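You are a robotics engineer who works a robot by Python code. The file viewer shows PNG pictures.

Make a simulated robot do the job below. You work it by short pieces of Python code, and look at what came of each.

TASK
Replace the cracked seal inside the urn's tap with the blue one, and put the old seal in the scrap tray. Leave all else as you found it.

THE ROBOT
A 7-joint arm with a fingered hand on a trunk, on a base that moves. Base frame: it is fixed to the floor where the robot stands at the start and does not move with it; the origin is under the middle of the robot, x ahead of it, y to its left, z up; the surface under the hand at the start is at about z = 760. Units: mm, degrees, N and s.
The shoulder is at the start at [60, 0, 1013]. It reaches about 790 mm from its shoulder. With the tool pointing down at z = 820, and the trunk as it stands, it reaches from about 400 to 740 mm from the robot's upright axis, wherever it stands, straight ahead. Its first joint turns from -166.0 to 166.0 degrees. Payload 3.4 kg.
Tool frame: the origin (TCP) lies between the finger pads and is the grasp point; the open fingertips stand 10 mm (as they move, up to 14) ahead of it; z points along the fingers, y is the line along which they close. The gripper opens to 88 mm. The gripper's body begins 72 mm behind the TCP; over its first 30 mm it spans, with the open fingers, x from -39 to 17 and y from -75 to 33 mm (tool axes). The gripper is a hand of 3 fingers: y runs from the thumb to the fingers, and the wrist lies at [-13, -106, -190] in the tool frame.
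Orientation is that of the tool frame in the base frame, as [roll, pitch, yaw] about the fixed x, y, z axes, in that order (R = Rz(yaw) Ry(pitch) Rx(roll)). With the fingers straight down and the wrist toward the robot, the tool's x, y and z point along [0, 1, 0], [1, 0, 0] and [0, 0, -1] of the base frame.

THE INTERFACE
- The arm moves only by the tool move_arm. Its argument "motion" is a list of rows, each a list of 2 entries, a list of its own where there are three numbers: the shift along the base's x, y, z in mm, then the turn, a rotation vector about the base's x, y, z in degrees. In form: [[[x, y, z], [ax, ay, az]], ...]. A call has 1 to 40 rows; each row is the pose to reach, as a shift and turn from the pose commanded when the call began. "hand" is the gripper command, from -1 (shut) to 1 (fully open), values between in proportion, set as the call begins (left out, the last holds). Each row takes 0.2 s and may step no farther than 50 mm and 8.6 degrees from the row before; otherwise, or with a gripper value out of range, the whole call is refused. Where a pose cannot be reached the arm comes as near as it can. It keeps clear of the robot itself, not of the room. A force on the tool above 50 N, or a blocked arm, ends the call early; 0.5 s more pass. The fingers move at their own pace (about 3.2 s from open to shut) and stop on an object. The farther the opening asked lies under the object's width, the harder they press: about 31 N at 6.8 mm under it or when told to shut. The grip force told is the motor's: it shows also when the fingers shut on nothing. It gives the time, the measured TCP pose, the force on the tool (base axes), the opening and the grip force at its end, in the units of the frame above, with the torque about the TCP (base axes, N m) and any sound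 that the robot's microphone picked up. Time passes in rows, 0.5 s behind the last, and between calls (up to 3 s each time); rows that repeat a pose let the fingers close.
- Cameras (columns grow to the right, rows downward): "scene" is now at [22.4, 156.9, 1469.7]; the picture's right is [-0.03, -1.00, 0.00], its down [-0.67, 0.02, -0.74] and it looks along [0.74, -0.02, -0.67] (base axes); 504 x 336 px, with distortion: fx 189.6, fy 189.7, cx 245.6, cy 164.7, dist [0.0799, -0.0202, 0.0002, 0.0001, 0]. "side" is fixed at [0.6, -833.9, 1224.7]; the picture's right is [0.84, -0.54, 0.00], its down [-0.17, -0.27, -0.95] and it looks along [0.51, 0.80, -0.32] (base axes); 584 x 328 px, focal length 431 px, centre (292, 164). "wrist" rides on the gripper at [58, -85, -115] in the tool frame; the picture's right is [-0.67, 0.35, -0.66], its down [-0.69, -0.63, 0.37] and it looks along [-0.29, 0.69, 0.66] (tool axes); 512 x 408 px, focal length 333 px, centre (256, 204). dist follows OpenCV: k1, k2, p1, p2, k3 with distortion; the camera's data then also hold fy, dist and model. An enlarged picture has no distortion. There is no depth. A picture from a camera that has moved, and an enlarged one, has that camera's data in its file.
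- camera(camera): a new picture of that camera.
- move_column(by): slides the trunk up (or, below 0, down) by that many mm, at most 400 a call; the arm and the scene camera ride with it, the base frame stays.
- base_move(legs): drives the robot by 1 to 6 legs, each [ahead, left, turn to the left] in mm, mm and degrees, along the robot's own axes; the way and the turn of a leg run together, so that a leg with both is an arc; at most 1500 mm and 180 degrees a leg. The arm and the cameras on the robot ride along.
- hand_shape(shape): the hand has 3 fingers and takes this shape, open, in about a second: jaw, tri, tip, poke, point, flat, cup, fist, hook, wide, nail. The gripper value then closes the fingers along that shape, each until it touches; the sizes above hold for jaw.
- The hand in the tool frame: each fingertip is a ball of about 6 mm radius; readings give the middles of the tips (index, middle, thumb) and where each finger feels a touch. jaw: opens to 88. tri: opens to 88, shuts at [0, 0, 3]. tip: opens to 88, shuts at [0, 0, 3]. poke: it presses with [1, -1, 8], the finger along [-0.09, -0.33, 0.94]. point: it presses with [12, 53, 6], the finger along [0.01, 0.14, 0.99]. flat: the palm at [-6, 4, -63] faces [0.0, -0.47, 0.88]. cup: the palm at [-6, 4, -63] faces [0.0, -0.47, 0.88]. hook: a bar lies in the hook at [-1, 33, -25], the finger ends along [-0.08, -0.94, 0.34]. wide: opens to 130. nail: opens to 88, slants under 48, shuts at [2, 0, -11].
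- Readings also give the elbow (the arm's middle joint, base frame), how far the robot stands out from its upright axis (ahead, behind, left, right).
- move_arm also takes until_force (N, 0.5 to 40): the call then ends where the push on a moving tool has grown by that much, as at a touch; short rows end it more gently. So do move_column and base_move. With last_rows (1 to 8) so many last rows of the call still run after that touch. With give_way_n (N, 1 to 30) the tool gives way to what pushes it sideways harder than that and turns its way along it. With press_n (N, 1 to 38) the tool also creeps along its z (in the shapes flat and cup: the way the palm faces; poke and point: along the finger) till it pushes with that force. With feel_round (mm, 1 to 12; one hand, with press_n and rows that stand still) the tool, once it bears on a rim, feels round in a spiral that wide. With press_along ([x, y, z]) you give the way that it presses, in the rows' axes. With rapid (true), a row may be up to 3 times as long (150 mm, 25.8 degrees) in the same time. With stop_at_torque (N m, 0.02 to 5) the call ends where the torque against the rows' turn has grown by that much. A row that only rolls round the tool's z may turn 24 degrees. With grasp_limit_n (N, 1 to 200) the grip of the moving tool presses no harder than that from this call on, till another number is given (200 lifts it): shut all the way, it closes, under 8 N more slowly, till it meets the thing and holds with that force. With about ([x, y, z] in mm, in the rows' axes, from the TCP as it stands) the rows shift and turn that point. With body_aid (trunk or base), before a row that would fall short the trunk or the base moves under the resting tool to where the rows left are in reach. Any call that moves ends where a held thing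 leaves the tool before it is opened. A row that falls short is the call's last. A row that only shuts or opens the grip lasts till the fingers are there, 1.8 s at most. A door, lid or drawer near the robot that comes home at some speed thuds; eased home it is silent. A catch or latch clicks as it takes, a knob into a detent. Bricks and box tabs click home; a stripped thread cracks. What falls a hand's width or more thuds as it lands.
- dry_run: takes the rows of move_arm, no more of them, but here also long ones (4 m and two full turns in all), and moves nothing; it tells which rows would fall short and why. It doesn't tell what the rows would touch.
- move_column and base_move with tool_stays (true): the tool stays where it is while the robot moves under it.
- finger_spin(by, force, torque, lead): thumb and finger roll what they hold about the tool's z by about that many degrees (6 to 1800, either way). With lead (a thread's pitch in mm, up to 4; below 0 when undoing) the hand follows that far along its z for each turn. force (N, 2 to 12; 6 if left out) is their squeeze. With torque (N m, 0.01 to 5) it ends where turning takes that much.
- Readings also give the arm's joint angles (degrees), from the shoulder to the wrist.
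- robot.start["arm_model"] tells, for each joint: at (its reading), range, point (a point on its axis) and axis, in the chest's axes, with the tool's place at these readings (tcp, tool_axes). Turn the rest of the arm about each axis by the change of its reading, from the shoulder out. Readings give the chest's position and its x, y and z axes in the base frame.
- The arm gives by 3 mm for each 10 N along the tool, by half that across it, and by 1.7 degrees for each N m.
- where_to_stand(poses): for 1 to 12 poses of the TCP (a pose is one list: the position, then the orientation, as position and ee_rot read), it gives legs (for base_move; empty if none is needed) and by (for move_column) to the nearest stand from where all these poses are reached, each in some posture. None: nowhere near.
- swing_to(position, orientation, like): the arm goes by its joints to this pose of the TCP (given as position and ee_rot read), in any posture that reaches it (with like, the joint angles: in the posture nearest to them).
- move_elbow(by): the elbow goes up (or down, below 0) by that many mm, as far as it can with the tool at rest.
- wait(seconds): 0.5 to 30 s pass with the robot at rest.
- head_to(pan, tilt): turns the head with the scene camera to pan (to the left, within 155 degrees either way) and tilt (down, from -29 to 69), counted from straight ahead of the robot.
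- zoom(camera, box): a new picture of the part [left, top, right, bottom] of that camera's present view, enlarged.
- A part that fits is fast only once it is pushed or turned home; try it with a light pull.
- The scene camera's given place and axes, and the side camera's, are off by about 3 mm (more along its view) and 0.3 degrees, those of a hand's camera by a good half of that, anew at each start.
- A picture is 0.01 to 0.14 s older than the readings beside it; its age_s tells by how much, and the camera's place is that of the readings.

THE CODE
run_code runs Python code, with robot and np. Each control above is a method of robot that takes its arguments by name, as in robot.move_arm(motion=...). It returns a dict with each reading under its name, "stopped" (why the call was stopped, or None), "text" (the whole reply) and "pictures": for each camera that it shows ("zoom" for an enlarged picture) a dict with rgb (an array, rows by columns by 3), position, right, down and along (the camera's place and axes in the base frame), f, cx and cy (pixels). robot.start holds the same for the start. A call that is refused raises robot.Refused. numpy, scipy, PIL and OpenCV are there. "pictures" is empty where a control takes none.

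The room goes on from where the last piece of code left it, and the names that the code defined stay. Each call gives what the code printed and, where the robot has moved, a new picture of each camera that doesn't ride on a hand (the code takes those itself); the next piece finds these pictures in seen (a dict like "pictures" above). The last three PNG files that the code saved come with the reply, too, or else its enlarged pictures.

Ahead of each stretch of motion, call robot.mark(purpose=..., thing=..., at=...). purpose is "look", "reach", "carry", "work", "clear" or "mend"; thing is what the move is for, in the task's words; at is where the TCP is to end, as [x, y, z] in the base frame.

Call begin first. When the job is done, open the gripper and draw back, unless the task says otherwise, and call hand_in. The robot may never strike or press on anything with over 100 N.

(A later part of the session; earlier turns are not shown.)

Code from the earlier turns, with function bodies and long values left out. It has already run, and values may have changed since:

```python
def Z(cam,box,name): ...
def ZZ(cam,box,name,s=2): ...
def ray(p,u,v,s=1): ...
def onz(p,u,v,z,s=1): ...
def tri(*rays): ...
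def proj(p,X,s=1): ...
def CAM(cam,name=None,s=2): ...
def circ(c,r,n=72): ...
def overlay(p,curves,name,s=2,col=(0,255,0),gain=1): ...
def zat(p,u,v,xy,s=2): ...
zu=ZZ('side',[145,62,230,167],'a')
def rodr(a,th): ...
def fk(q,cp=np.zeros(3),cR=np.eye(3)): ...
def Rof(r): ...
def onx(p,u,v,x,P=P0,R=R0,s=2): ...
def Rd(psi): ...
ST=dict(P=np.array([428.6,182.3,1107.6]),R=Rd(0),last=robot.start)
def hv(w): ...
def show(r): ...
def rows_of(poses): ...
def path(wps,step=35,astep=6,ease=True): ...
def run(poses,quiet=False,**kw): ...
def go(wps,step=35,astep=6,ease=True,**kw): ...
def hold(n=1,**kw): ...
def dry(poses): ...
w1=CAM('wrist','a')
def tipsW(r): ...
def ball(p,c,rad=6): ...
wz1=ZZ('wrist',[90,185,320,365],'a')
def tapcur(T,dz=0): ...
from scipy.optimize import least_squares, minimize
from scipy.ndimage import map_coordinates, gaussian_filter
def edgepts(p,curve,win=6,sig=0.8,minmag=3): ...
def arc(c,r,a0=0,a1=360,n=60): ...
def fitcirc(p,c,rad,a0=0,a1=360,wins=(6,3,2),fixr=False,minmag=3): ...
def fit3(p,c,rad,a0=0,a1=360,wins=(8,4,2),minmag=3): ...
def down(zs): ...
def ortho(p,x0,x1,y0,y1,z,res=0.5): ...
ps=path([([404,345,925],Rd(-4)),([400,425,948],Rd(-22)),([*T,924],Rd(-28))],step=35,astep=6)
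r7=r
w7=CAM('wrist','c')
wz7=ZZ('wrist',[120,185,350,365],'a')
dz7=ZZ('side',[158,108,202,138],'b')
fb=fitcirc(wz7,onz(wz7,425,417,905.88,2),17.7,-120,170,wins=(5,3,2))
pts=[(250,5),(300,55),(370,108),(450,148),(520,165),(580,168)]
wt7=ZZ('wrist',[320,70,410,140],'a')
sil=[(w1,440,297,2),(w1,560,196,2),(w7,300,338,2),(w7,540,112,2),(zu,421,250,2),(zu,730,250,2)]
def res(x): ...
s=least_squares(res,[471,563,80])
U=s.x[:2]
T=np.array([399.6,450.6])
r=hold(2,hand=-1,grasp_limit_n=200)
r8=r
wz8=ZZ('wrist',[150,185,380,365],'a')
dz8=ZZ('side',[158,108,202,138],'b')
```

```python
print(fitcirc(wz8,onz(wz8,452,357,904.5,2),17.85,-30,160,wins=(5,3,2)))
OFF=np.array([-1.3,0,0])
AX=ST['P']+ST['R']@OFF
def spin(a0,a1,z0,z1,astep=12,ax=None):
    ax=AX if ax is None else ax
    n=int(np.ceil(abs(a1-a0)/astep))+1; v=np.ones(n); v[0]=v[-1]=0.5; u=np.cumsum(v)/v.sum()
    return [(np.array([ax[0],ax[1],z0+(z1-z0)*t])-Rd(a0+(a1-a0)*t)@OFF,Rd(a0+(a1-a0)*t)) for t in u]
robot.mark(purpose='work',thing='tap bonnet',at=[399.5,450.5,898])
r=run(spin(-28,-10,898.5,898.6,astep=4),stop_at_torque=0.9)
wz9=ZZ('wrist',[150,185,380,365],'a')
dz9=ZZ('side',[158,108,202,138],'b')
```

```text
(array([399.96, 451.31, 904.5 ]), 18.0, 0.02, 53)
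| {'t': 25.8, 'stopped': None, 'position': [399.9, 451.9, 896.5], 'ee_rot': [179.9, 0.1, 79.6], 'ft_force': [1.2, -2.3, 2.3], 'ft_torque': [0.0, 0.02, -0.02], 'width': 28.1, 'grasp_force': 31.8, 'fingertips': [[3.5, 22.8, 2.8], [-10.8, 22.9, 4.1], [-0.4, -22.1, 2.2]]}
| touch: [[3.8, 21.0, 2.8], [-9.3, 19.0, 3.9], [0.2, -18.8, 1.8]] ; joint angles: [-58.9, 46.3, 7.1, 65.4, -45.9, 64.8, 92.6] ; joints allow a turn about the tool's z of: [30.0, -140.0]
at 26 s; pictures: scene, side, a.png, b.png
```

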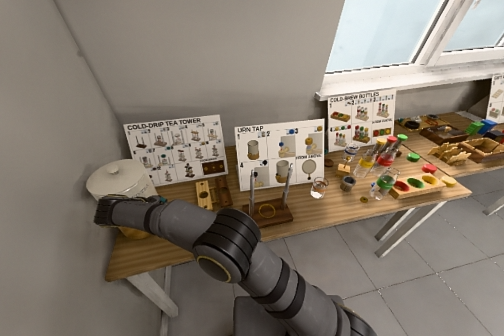

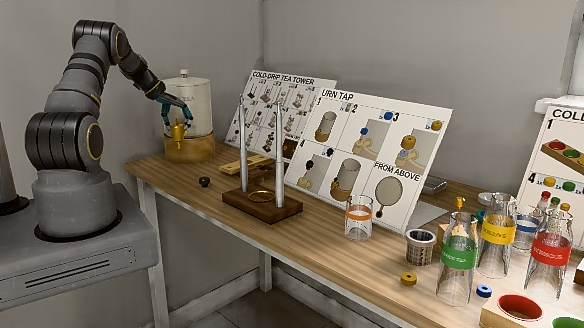

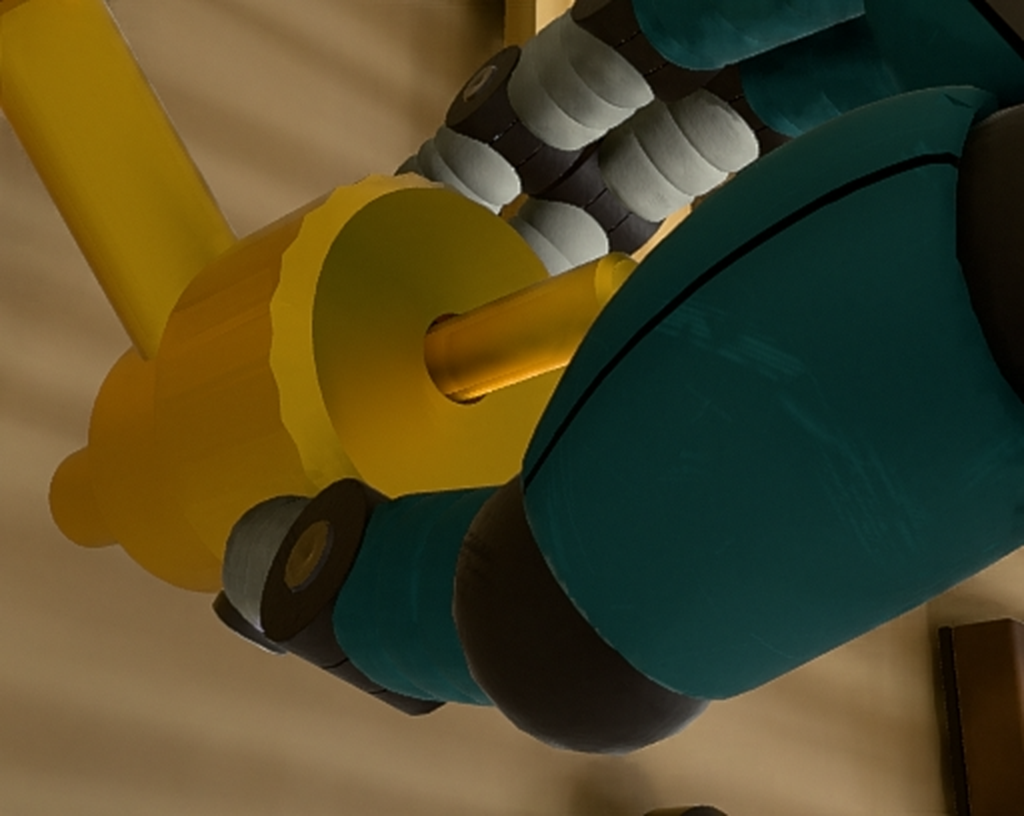

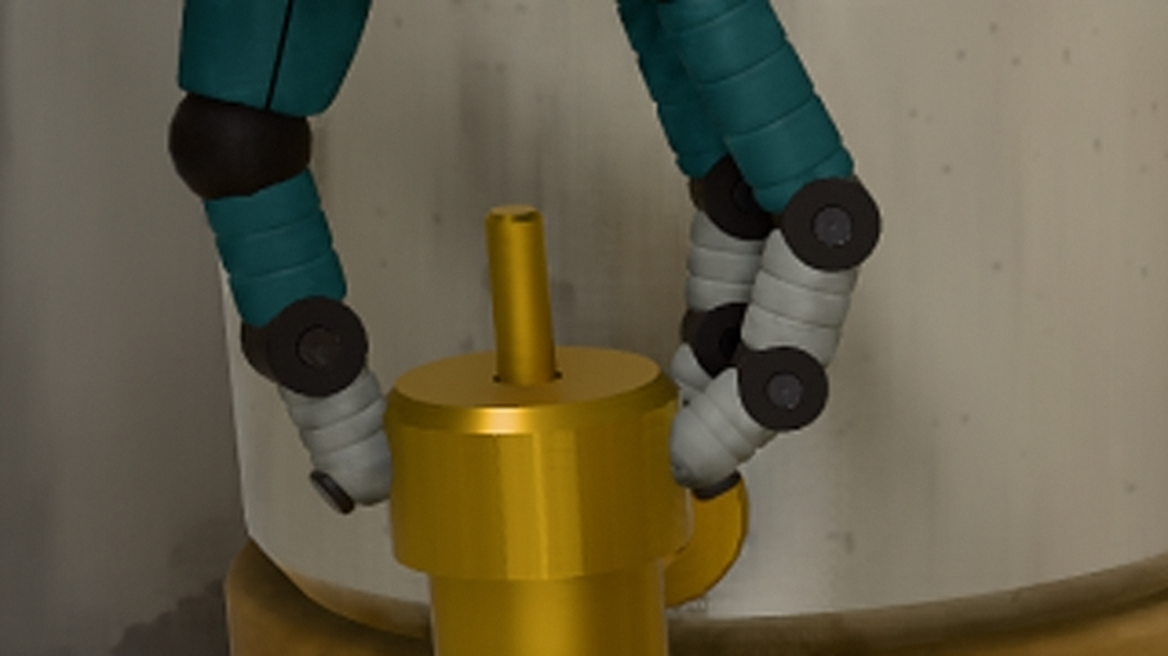

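```python
def bottom_row(p,c0=255,c1=290,r0=230,r1=300):
    g=gaussian_filter(p['rgb'].astype(float)[:,c0:c1,:2].sum(2),(0.7,0)); d=np.abs(np.gradient(g,axis=0)).mean(1); k=r0+d[r0:r1].argmax()
    return k+0.5*(d[k-1]-d[k+1])/(d[k-1]-2*d[k]+d[k+1])
def top_row(p): return bottom_row(p,288,305,110,185)
b0=bottom_row(dz7);t0=top_row(dz7)
pxmm=(proj(dz7,[400,451,900])-proj(dz7,[400,451,901]))[1]
def rise(p): return round((b0-bottom_row(p))/pxmm,2),round((t0-top_row(p))/pxmm,2)
print(pxmm,rise(dz8),rise(dz9))
AX[:2]+=[0.2,-0.4]
r=run(spin(-10,45,898.9,899.8,astep=8),stop_at_torque=0.9)
dz9=ZZ('side',[158,108,202,138],'b'); print(rise(dz9))
w9=CAM('wrist','a')
```

```text
3.440844928890783 (np.float64(0.0), np.float64(-0.01)) (np.float64(0.03), np.float64(0.19))
| {'t': 27.8, 'stopped': None, 'position': [398.1, 451.7, 896.8], 'ee_rot': [-180.0, 0.3, 134.9], 'ft_force': [-1.1, -1.1, -2.2], 'ft_torque': [0.02, -0.04, -0.06], 'width': 27.2, 'grasp_force': 31.0, 'fingertips': [[3.5, 22.8, 2.8], [-10.3, 22.2, 2.4], [-0.6, -23.2, 2.3]]}
| touch: [[4.0, 19.9, 3.3], [-9.4, 19.2, 2.7], [-0.2, -20.7, 2.5]] ; joint angles: [-34.5, 35.3, 25.6, 86.9, -41.3, 28.4, 37.4] ; joints allow a turn about the tool's z of: [80.0, -80.0]
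(np.float64(0.56), np.float64(9.34))
at 28 s; pictures: scene, side, b.png, a.png
```

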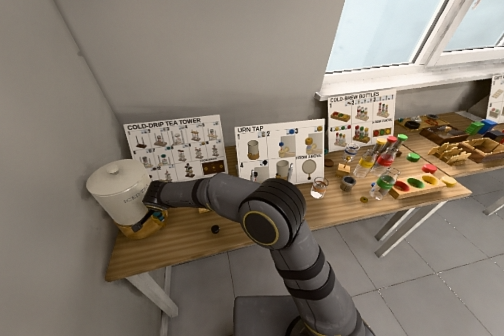

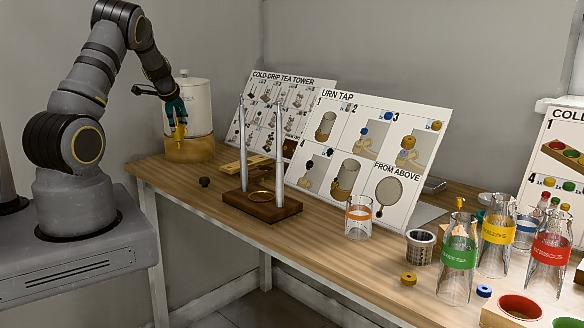

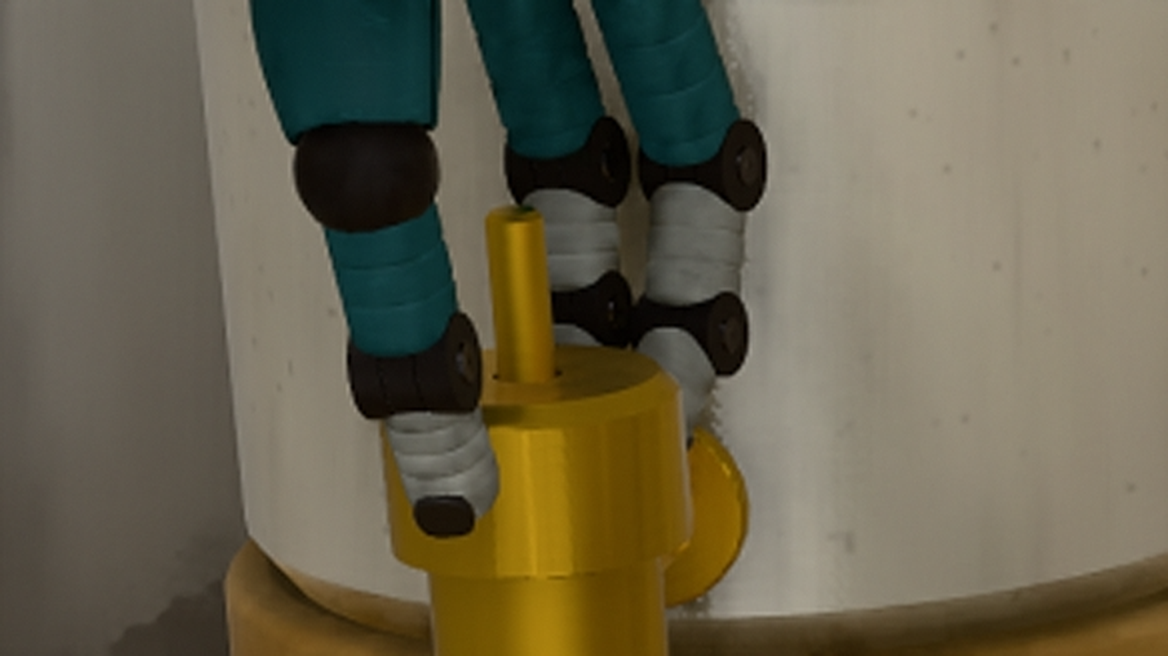

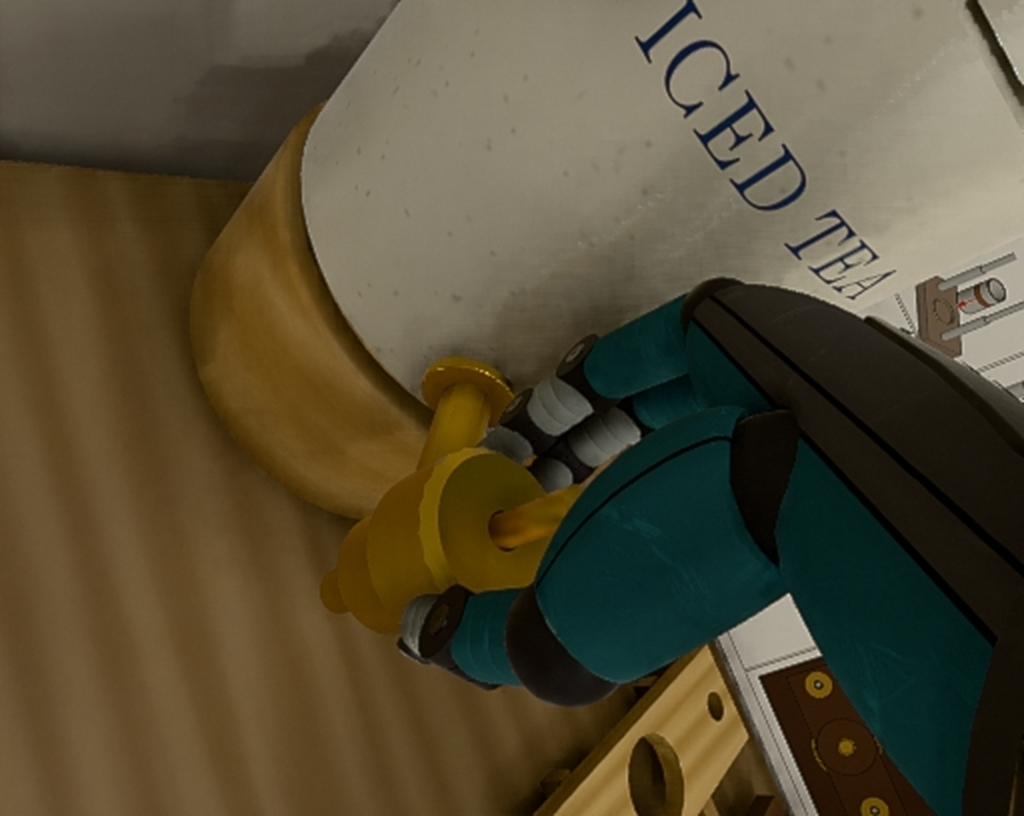

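```python
sil+=[(w9,400,2,2),(w9,335,88,2),(w9,900,297,2),(w9,1015,232,2)]
s=least_squares(res,[471,563,80]); print(s.x,s.fun)
wz9=ZZ('wrist',[150,185,380,365],'a')
fb=fitcirc(wz9,onz(wz9,452,357,905,2),17.85,40,230,wins=(6,3,2)); print(fb,np.linalg.norm(s.x[:2]-fb[0][:2])-s.x[2])
r9=r
def totool(rr,ry,off=np.zeros(3)): R=Rof(rr); return R.T@(ry[0]+off-np.array(rr['position'])),R.T@ry[1]
so=np.array([0.5,0,-1.6])
cap=tri(totool(r8,ray(dz8,798,246,2),so),totool(r9,ray(dz9,749,163,2),so)); print('PIP cap',cap)
print('open',onx(dz7,833,48,cap[0][0],np.array(r7['position'])-so,Rof(r7)))
print(onx(dz8,845,246,cap[0][0],np.array(r8['position'])-so,Rof(r8)))
dry(spin(45,118,899.8,900.3,astep=10))
```

```text
[473.83 566.43  79.98] [-0.04 -0.85 -0.48  0.35  0.96 -0.06 -0.81  0.02  1.88 -0.97]
(array([399.88, 449.22, 905.  ]), 17.88, 0.04, 56) 58.610623763295266
PIP cap (array([-18.32,  42.41, -29.78]), [0.12, 0.12])
open [-18.32  48.95 -33.26]
[-18.32  48.83 -29.5 ]
every row is in reach
fingertips at the last pose, as now bent (base frame): [[383.0, 468.0, 895.0], [396.0, 474.0, 895.0], [409.0, 430.0, 896.0]]
at 28 s; pictures: scene, side, a.png
```

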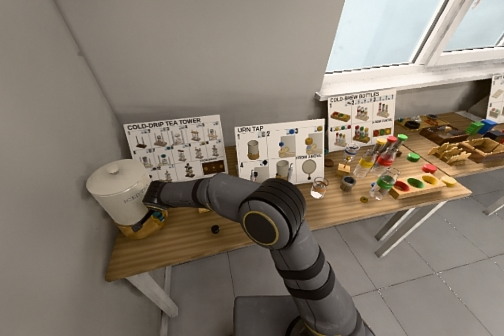

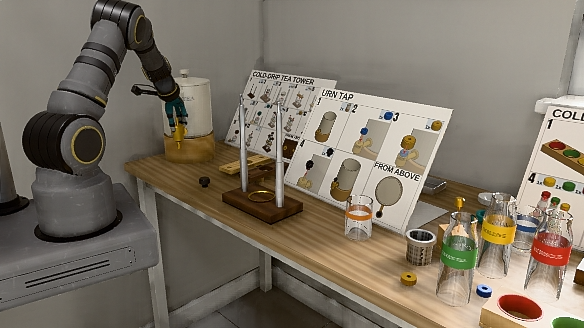

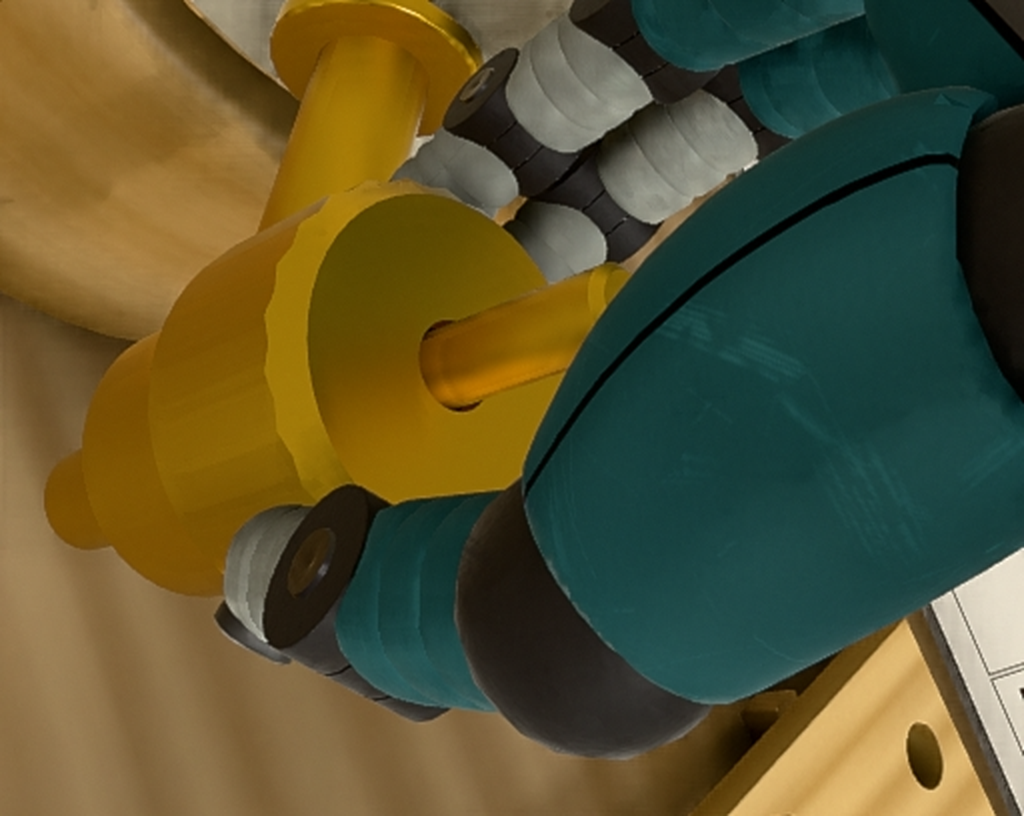

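```python
total=73; cur_rise=0.56; psi=45
AX[:2]=[398.0,451.3]
def stroke_undo():
    global total,cur_rise,psi,r
    zb=899+cur_rise
    r=run([(ST['P'],ST['R'])]+spin(psi,-30,ST['P'][2],zb,astep=16),hand=hv(49),quiet=True)
    if r['stopped']: show(r); return False
    f0=np.array(r['ft_force']);p0=r['position']
    r=run([(ST['P'],ST['R'])]*2+spin(-30,50,zb,zb+2.0,astep=14),hand=-1,grasp_limit_n=22,quiet=True)
    psi=50; total+=80
    p=ZZ('side',[158,108,202,138],'b'); new=rise(p)[0]
    print(total,'rise',new,'t',r['t'],p0,f0,r['position'],r['ft_force'],r['ft_torque'],r['width'],r['stopped'],[l for l in r['text'].split('\n') if 'heard' in l])
    ok=0.4<new-cur_rise<0.95 and not r['stopped']; cur_rise=new
    return ok
try:
    for i in range(3):
        if not stroke_undo(): break
except robot.Refused as e: print('refused',e)
```

```text
153 rise 0.8 t 33.8 [398.9, 454.7, 897.5] [ 1.  -0.2  0. ] [396.6, 449.9, 897.7] [-2.7, -1.7, -0.3] [-0.05, 0.0, -0.04] 31.6 None []
at 34 s; pictures: scene, side, b.png
```

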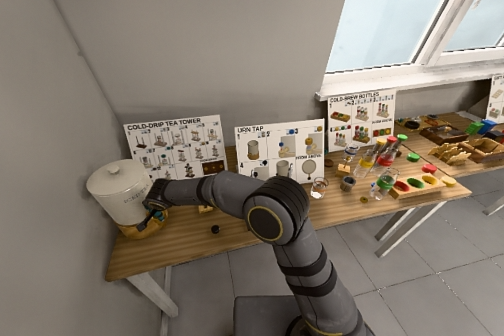

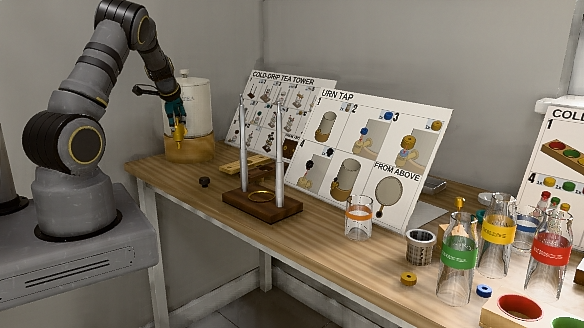

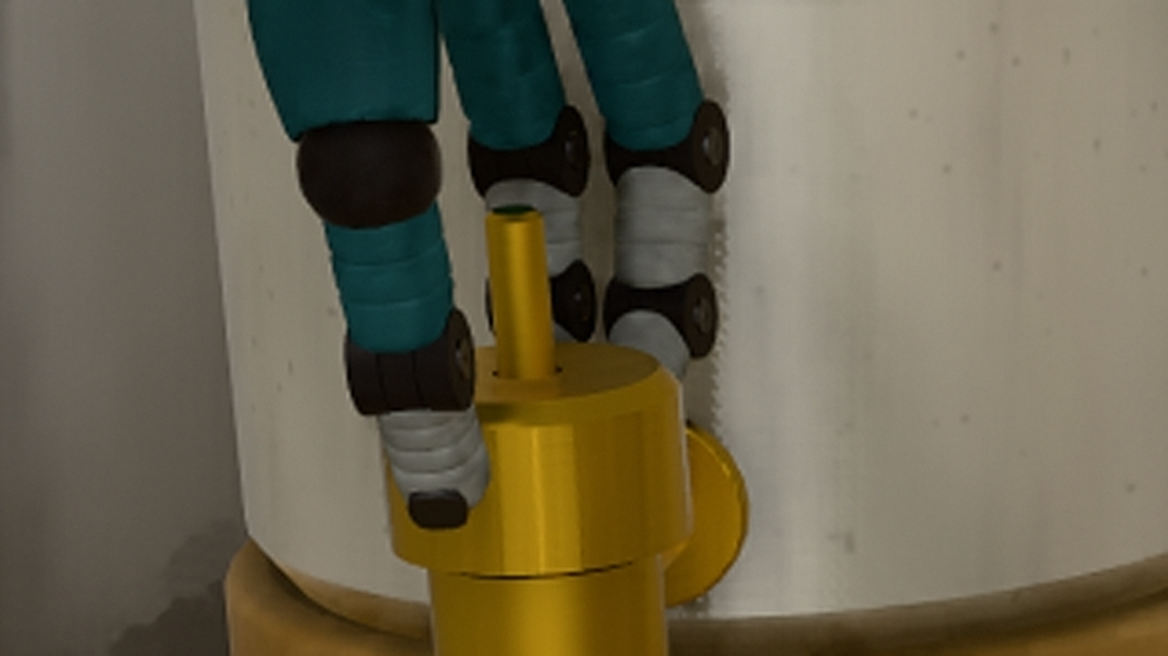

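```python
def top_row(p,c0=288,c1=304):
    a=p['rgb'].astype(float)[:,c0:c1]; m=(a[...,0]-a[...,2])/(a[...,0]+a[...,2]+25); m=gaussian_filter(m,(0.6,0)).mean(1)
    k=60+np.argmax(m[60:]>0.42); return k-(m[k]-0.42)/(m[k]-m[k-1])
t0=top_row(dz7)
def rise(p): return round(float((t0-top_row(p))/pxmm),2)
p=ZZ('side',[158,108,202,138],'b'); print(rise(dz8),rise(dz9),rise(p)); cur_rise=rise(p)
def spin2(a0,a1,A0,A1,astep=12):
    A0=np.array(A0,float);A1=np.array(A1,float)
    n=int(np.ceil(abs(a1-a0)/astep))+1; v=np.ones(n); v[0]=v[-1]=0.5; u=np.cumsum(v)/v.sum()
    return [(A0+(A1-A0)*t-Rd(a0+(a1-a0)*t)@OFF,Rd(a0+(a1-a0)*t)) for t in u]
def stroke_undo():
    global total,cur_rise,psi,r
    zb=899+cur_rise; A0=[399.2,449.3,zb]
    r=run([(ST['P'],ST['R'])]+spin2(psi,-30,ST['P']+ST['R']@OFF,A0,astep=16),hand=hv(49),quiet=True)
    if r['stopped']: show(r); return False
    f0=np.array(r['ft_force']);p0=r['position']
    r=run([(ST['P'],ST['R'])]*2+spin2(-30,50,A0,[398.0,451.3,zb+3.6],astep=14),hand=-1,grasp_limit_n=22,quiet=True)
    psi=50; total+=80
    p=ZZ('side',[158,108,202,138],'b'); new=rise(p)
    print(total,'rise',new,'t',r['t'],p0,f0,r['position'],r['ft_force'],r['ft_torque'],r['width'],r['stopped'],[l for l in r['text'].split('\n') if 'heard' in l])
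    ok=0.35<new-cur_rise<1.05 and not r['stopped']; cur_rise=new
    return ok
assert 0.9<cur_rise<1.9
try:
    for i in range(3):
        if not stroke_undo(): break
except robot.Refused as e: print('refused',e)
```

```text
0.06 0.69 1.23
233 rise 1.79 t 39.9 [400.7, 450.4, 898.2] [-0.1  1.2 -0.5] [399.7, 451.7, 899.5] [1.4, -7.0, -2.3] [-0.01, -0.01, -0.03] 29.5 None []
313 rise 2.07 t 46.8 [399.7, 449.5, 899.1] [ 0.3  0.5 -0.8] [396.7, 451.4, 900.5] [2.7, -3.5, -5.8] [0.0, 0.02, -0.05] 28.8 None []
at 47 s; pictures: scene, side, b.png
```

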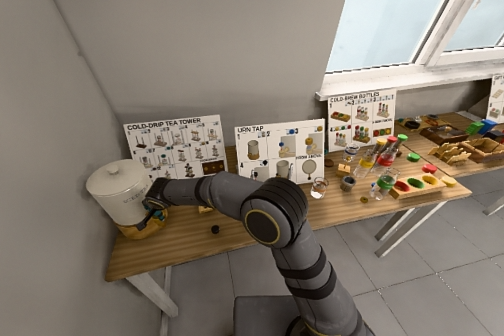

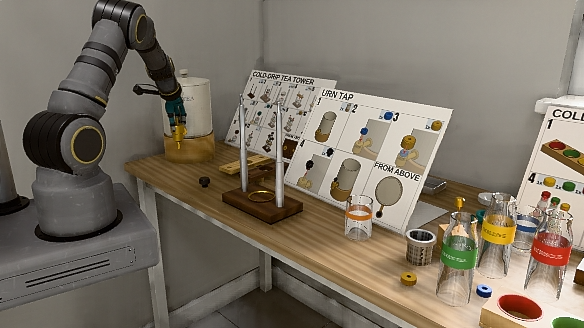

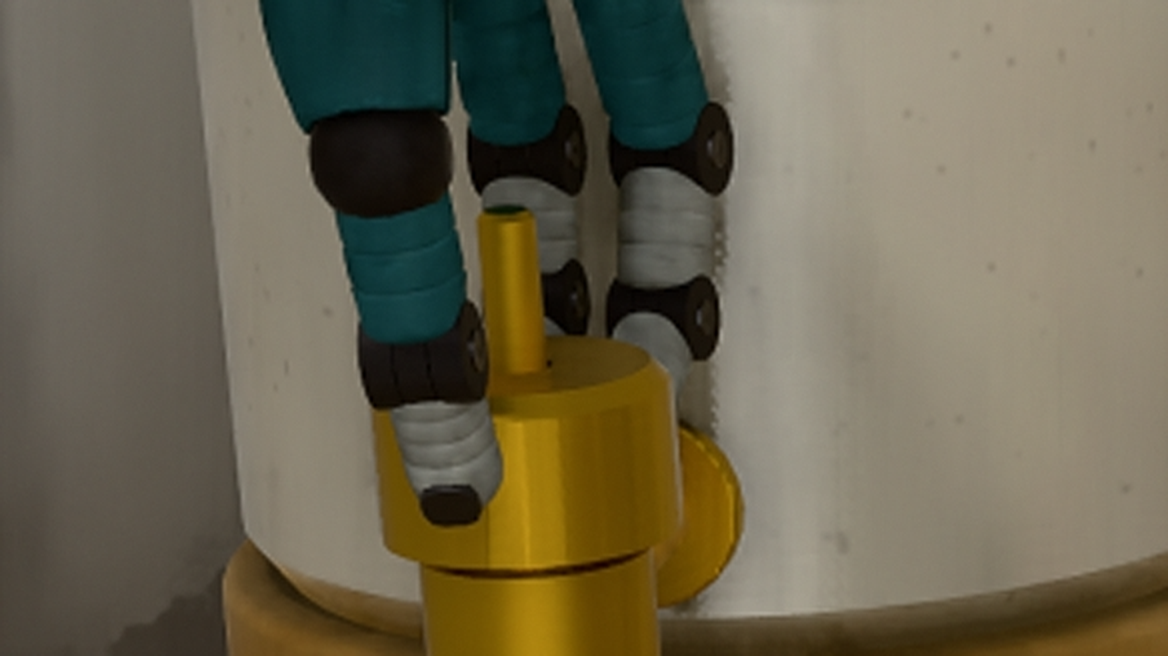

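```python
print(r['text'])
def brass(p):
    a=p['rgb'].astype(float); return gaussian_filter((a[...,0]-a[...,2])/(a[...,0]+a[...,2]+25),0.6)
def stem_col(p):
    m=brass(p)[114:124,215:300].mean(0); k=np.where(m>0.42)[0]; a,b=k[0],k[-1]
    return 215+0.5*((a-(m[a]-.42)/(m[a]-m[a-1]))+(b+(m[b]-.42)/(m[b]-m[b+1])))
c0=stem_col(dz7)
def rise(p):
    d=int(round(stem_col(p)-c0)); return round(float((t0-top_row(p,288+d,304+d))/pxmm),2)
p=ZZ('side',[158,108,202,138],'b'); print((stem_col(p)-c0)/3.7,rise(p)); cur_rise=rise(p)
def bonnet_xy():
    w=ZZ('wrist',[150,185,380,365],'a'); z=904.5+cur_rise
    f=fitcirc(w,onz(w,452,360,z,2),17.88,psi-5,psi+185,wins=(10,5,2)); return f
print(bonnet_xy())
```

```text
t: 46.8
position: [396.7, 451.4, 900.5]
ee_rot: [-179.9, 0.0, 140.2]
ft_force: [2.7, -3.5, -5.8]
ft_torque: [0.0, 0.02, -0.05]
width: 28.8
grasp_force: 21.5
shape: jaw
fingertips: [[5.9, 21.3, 2.8], [-9.3, 22.1, 3.9], [-1.0, -23.9, 3.3]]
touch: [[5.2, 18.8, 3.2], [-8.3, 18.6, 4.0], [-1.0, -20.5, 2.9]]
joint angles: [-33.5, 35.0, 25.4, 87.0, -33.1, 26.3, 25.2]
elbow: [198.3, 107.4, 1208.5]
joints allow a turn about the tool's z of: [90.0, -80.0]
trunk travel left (down, up): [-487.0, 103.0]
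robot x, y, heading: [-1.1, -3.0, -0.2]
stands out: [445.0, 245.0, 493.0, 236.0]
chest position: [0.2, 1.8, 1014.4]
chest axes: [[1.0, 0.0, -0.0005], [0.0, 1.0, -0.0014], [0.0005, 0.0014, 1.0]]
head pan, tilt: [-1.5, 42.4]
-1.095237495002235 2.24
(array([397.64, 449.47, 906.74]), 17.98, 0.02, 53)
at 47 s; pictures: b.png, a.png
```

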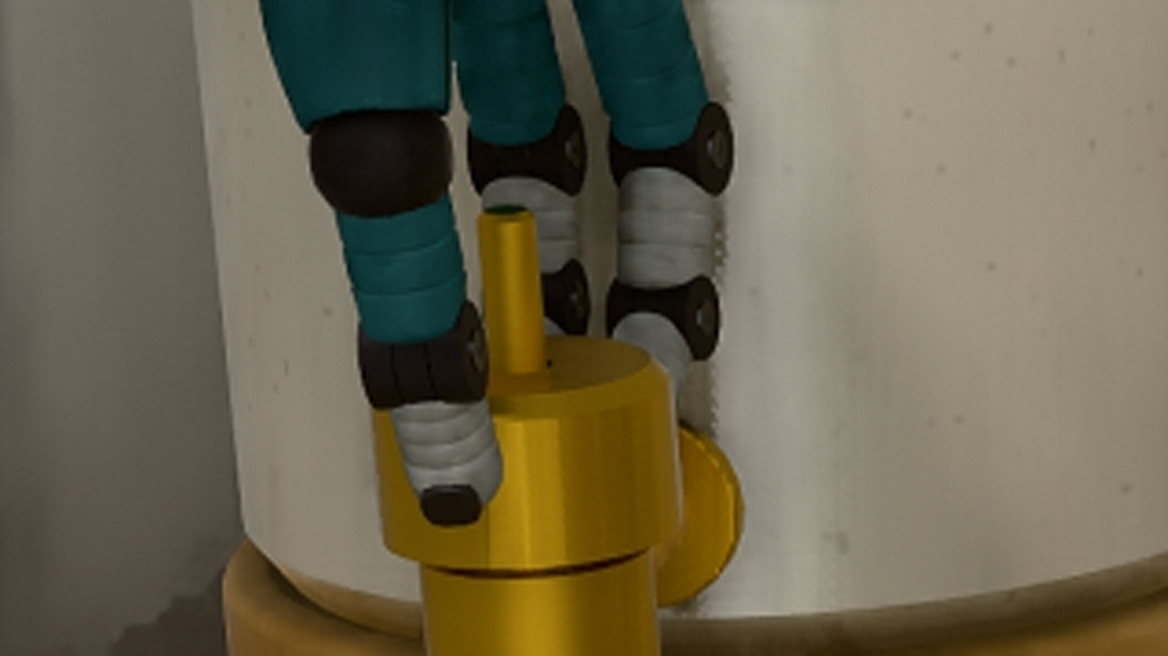

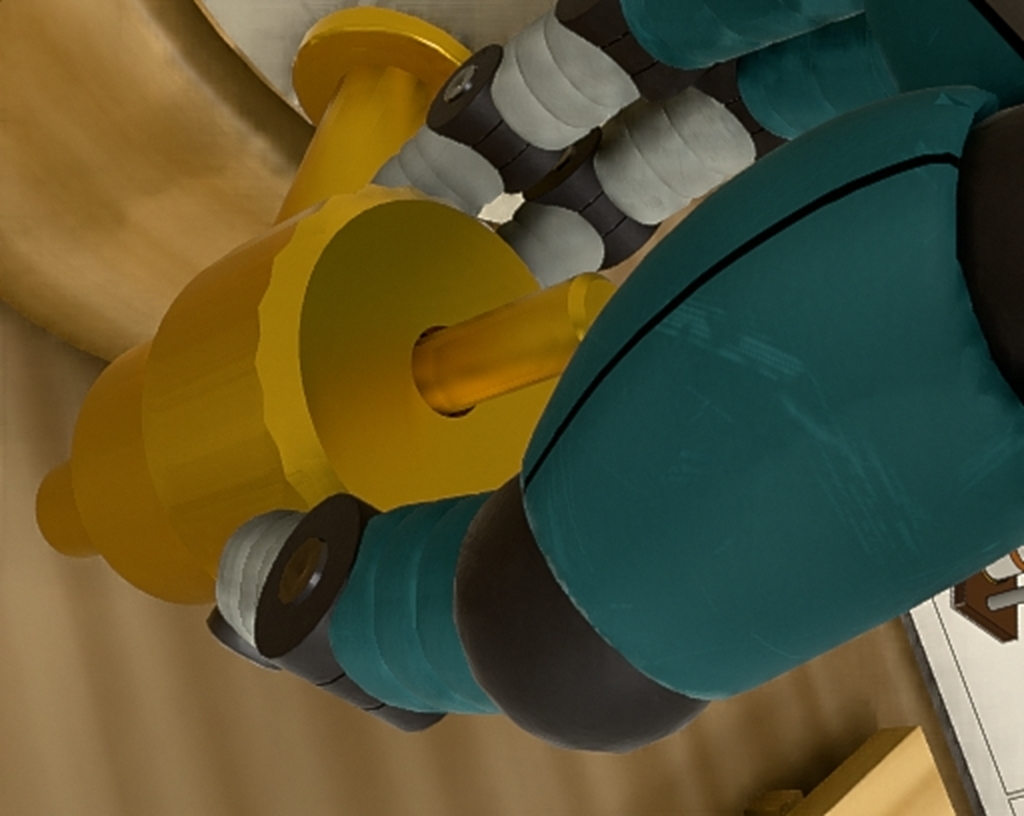

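```python
def stroke_undo():
    global total,cur_rise,psi,r
    zb=899+cur_rise; A0=[398.2,449.8,zb]
    r=run([(ST['P'],ST['R'])]+spin2(psi,-30,ST['P']+ST['R']@OFF,A0,astep=14),hand=hv(49),quiet=True)
    if r['stopped']: show(r); return False
    f0=np.array(r['ft_force']);p0=r['position']
    r=run([(ST['P'],ST['R'])]*2+spin2(-30,50,A0,[397.4,450.4,zb+3.3],astep=10),hand=-1,grasp_limit_n=16,quiet=True)
    psi=50; total+=80
    p=ZZ('side',[158,108,202,138],'b'); new=rise(p)
    print(total,'rise',new,'shift',round((stem_col(p)-c0)/3.7,2),'t',r['t'],p0,f0,r['position'],r['ft_force'],r['ft_torque'],r['width'],r['stopped'],[l for l in r['text'].split('\n') if 'heard' in l])
    ok=0.3<new-cur_rise<0.85 and not r['stopped']; cur_rise=new
    return ok
for i in range(3):
    if not stroke_undo(): break
```

```text
393 rise 2.52 shift -1.29 t 54.0 [398.1, 450.9, 899.4] [-0.5  0.2  0.1] [398.2, 450.0, 900.8] [5.2, 1.5, -4.6] [0.0, -0.05, -0.02] 31.5 None []
at 54 s; pictures: scene, side, b.png
```

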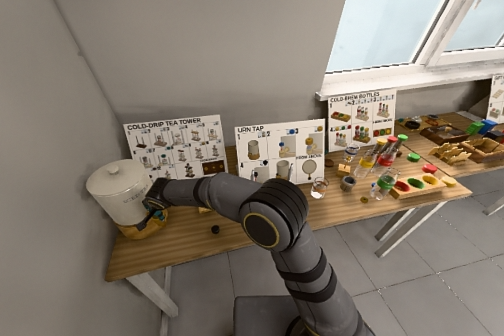

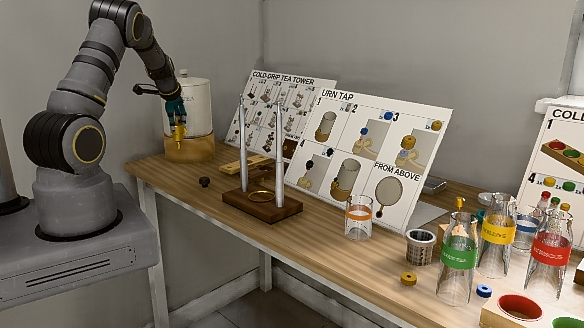

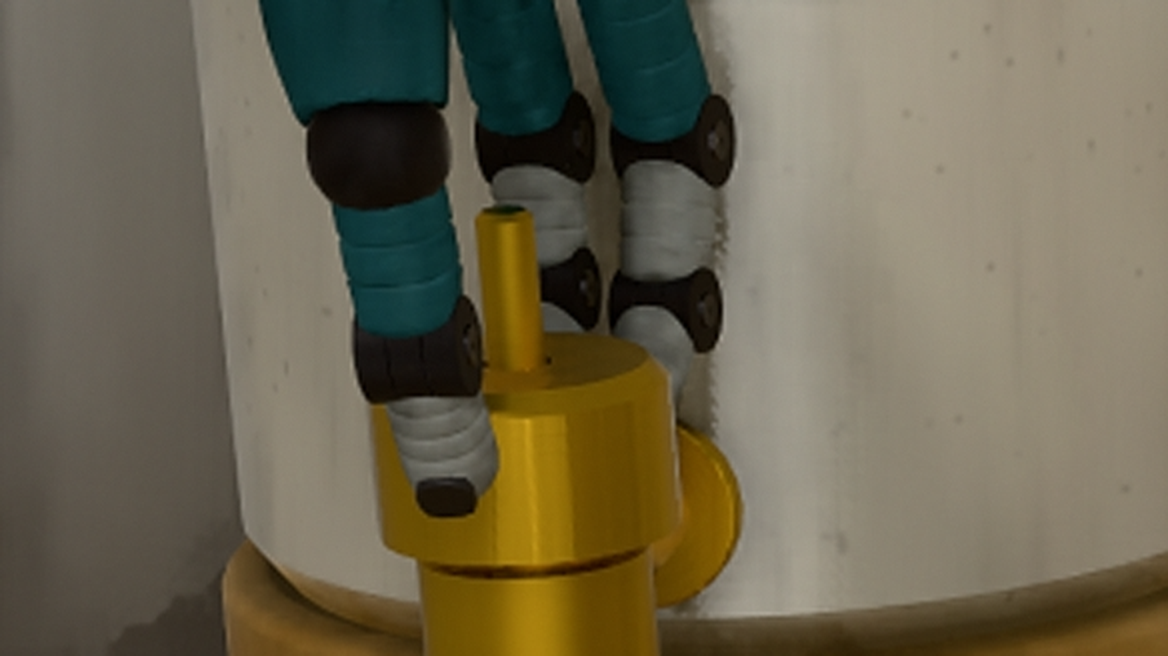

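```python
def stroke_undo():
    global total,cur_rise,psi,r
    zb=899+cur_rise; A0=[398.4,449.8,zb]
    r=run([(ST['P'],ST['R'])]+spin2(psi,-30,ST['P']+ST['R']@OFF,A0,astep=14),hand=hv(49),quiet=True)
    if r['stopped']: show(r); return False
    f0=np.array(r['ft_force']);p0=r['position']
    p=ZZ('side',[158,108,202,138],'a'); mid=rise(p)
    r=run([(ST['P'],ST['R'])]*2+spin2(-30,50,A0,[398.0,450.6,zb+3.3],astep=10),hand=-1,grasp_limit_n=18,quiet=True)
    psi=50; total+=80
    p=ZZ('side',[158,108,202,138],'b'); new=rise(p)
    print(total,'rise',mid,new,'shift',round((stem_col(p)-c0)/3.7,2),'t',r['t'],p0,f0,r['position'],r['ft_force'],r['ft_torque'],r['width'],r['stopped'],[l for l in r['text'].split('\n') if 'heard' in l])
    ok=0.25<new-cur_rise<0.9 and not r['stopped']; cur_rise=new
    return ok
for i in range(3):
    if not stroke_undo(): break
```

```text
473 rise 2.23 2.98 shift -1.33 t 61.4 [398.2, 450.8, 900.0] [-1.  -0.4  0.3] [398.9, 452.0, 900.3] [0.1, -4.9, -2.3] [-0.05, -0.03, -0.04] 30.6 None []
553 rise 2.67 3.56 shift -1.34 t 68.6 [400.3, 452.3, 898.6] [-0.2  0.9 -0.1] [396.7, 452.2, 901.1] [-1.0, -0.2, -3.8] [0.0, 0.0, -0.01] 31.2 None []
633 rise 3.14 3.92 shift -1.36 t 75.4 [398.6, 450.5, 901.2] [-0.6  0.5 -0.3] [396.3, 452.4, 902.1] [3.3, -1.5, -5.8] [-0.06, 0.02, -0.01] 30.6 None []
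at 75 s; pictures: scene, side, a.png, b.png
```

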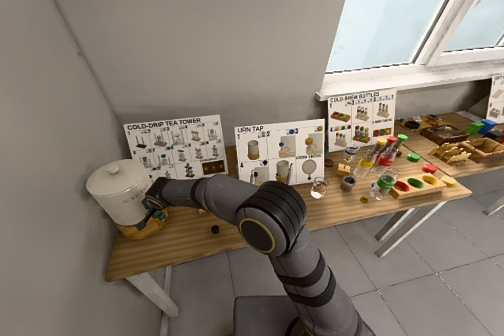

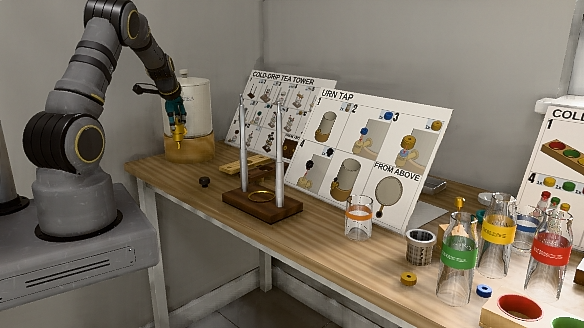

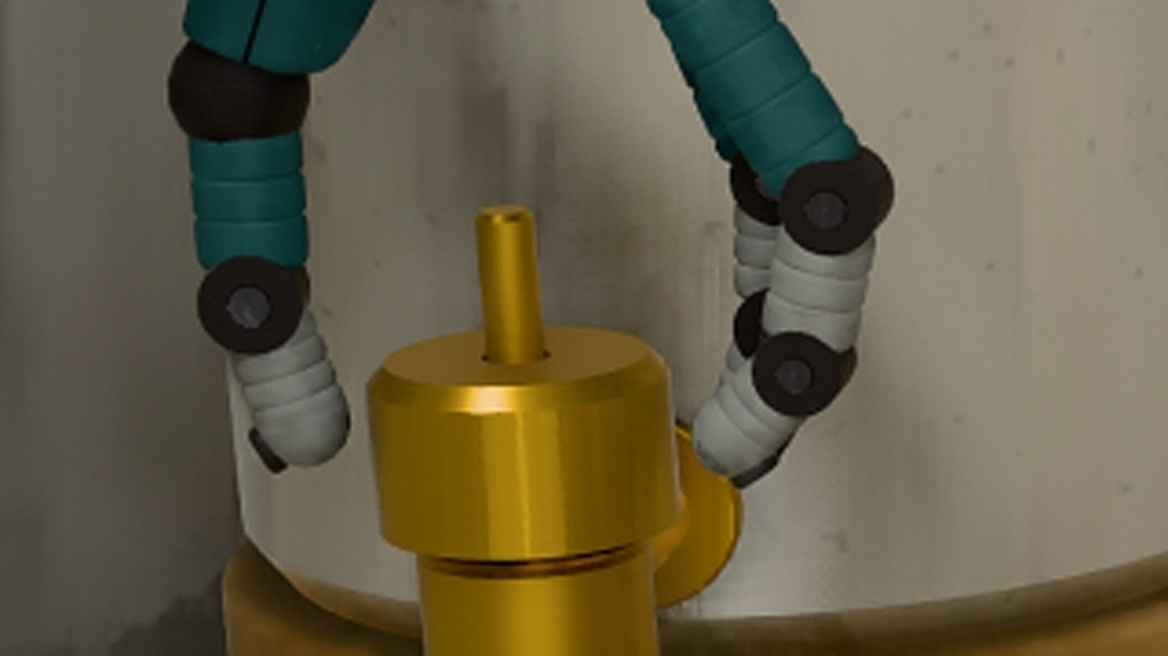

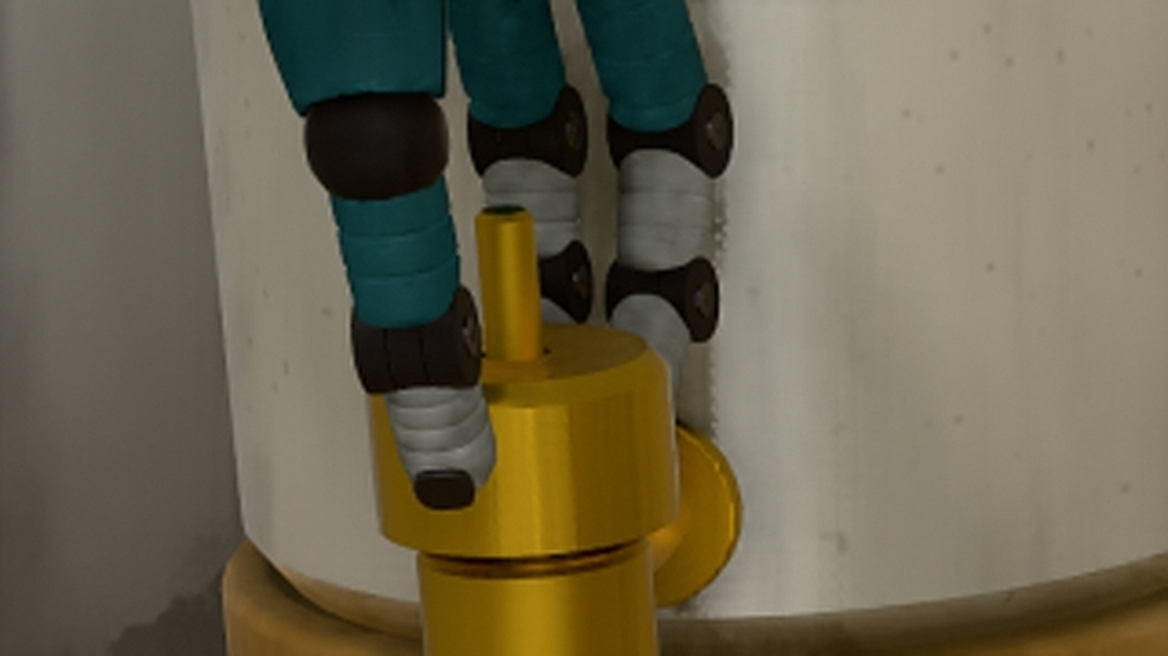

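```python
for i in range(5):
    ok=stroke_undo()
    if not ok or r['ft_force'][2]>-1.6: break
```

```text
713 rise 3.57 4.32 shift -1.37 t 82.6 [400.1, 450.9, 901.5] [ 0.7 -0.1  0.3] [396.7, 452.0, 902.7] [-0.5, -0.7, -3.3] [-0.04, 0.0, -0.01] 31.9 None []
793 rise 4.02 4.77 shift -1.38 t 89.5 [399.5, 451.0, 901.1] [-0.2 -0.2  0.3] [397.8, 451.9, 901.9] [0.1, -1.1, -5.6] [0.0, 0.05, -0.02] 30.3 None []
873 rise 4.42 5.33 shift -1.41 t 96.8 [398.3, 452.5, 900.9] [ 0.  -0.3  0.3] [397.6, 452.0, 901.7] [0.5, -1.1, -7.1] [0.01, -0.01, -0.03] 29.5 None []
953 rise 4.88 5.6 shift -1.47 t 104.7 [400.1, 451.7, 901.8] [-0.7  0.1  0. ] [398.8, 451.3, 903.2] [3.0, -3.4, -5.5] [-0.05, 0.01, -0.03] 30.7 None []
1033 rise 5.3 6.19 shift -1.49 t 112.1 [398.9, 451.5, 903.0] [0.4 0.6 0.6] [398.0, 451.7, 903.7] [-1.4, 2.1, -3.7] [0.01, 0.01, -0.04] 30.4 None []
at 112 s; pictures: scene, side, a.png, b.png
```

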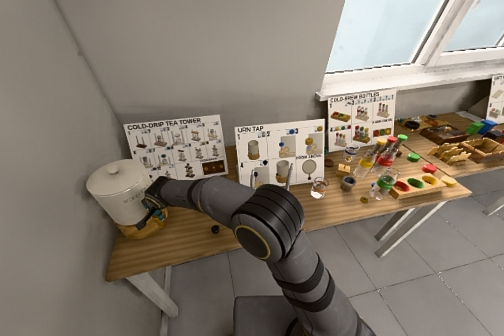

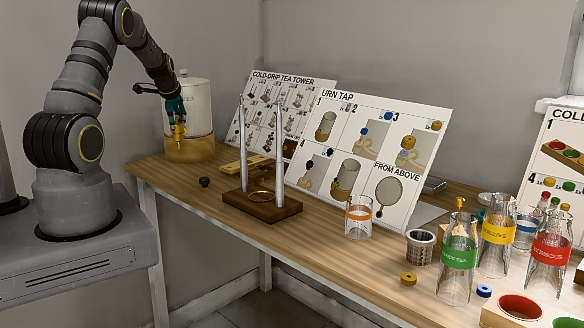

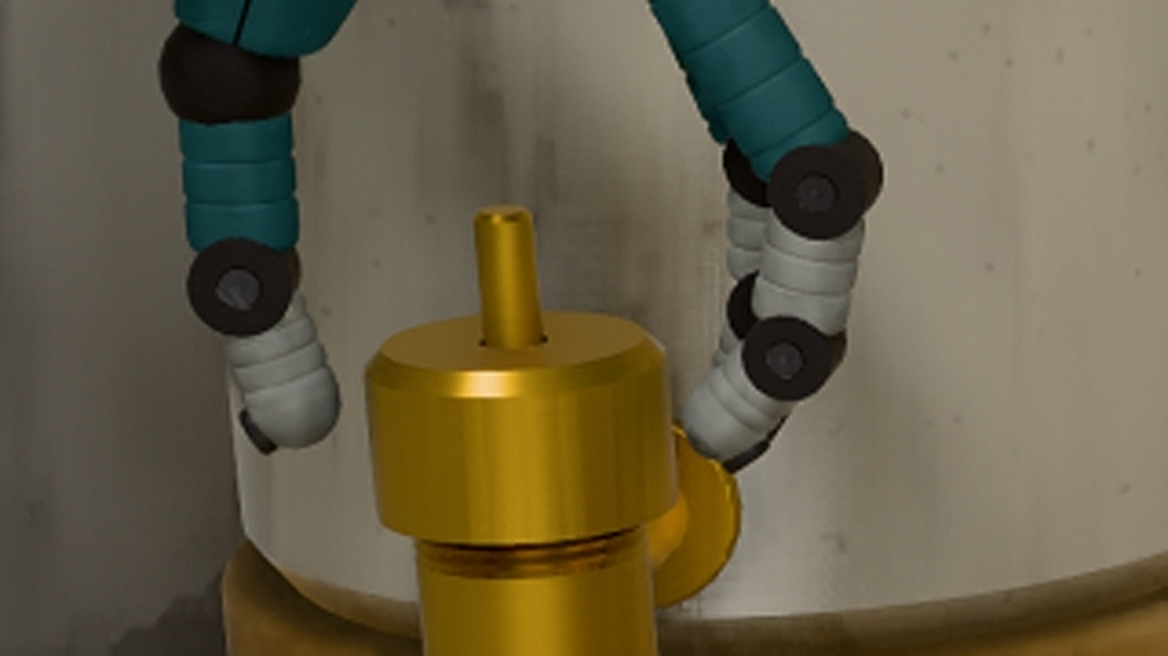

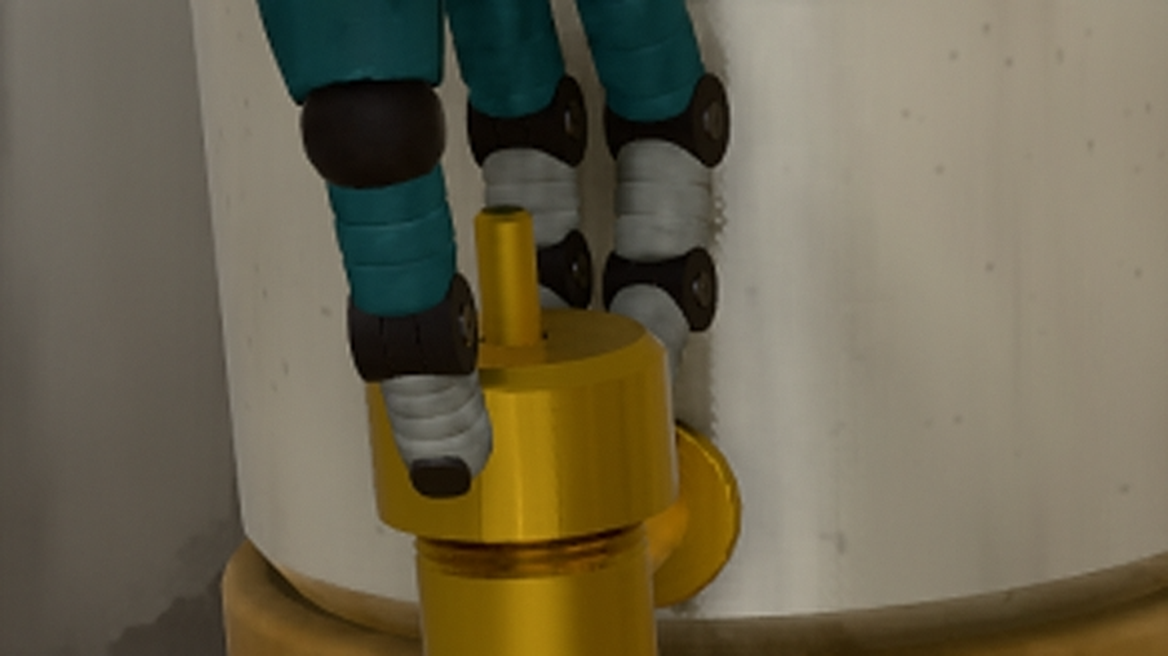

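```python
for i in range(6):
    ok=stroke_undo()
    if not ok or r['ft_force'][2]>-1.6: break
print(r['text'])
```

```text
1113 rise 5.77 9.49 shift -1.37 t 118.6 [400.5, 452.0, 903.2] [0.5 0.1 0.2] [396.1, 452.2, 906.3] [0.5, -0.1, -0.6] [-0.02, -0.01, -0.01] 31.4 None []
t: 118.6
position: [396.1, 452.2, 906.3]
ee_rot: [179.9, -0.1, 139.9]
ft_force: [0.5, -0.1, -0.6]
ft_torque: [-0.02, -0.01, -0.01]
width: 31.4
grasp_force: 12.7
shape: jaw
fingertips: [[5.7, 22.0, 3.5], [-9.9, 21.3, 3.8], [-0.1, -25.1, 1.7]]
touch: [[3.6, 19.2, 2.5], [-8.4, 17.9, 4.4], [0.4, -20.6, 2.0]]
joint angles: [-44.7, 32.3, 10.2, 86.7, -15.2, 24.8, 13.4]
elbow: [174.1, 123.4, 1216.4]
joints allow a turn about the tool's z of: [90.0, -80.0]
trunk travel left (down, up): [-487.0, 103.0]
robot x, y, heading: [-1.1, -3.0, -0.2]
stands out: [444.0, 245.0, 494.0, 237.0]
chest position: [-0.3, 0.5, 1012.6]
chest axes: [[1.0, 0.0, 0.0003], [0.0, 1.0, -0.0013], [-0.0003, 0.0013, 1.0]]
head pan, tilt: [-1.5, 42.4]
at 119 s; pictures: scene, side, a.png, b.png
```

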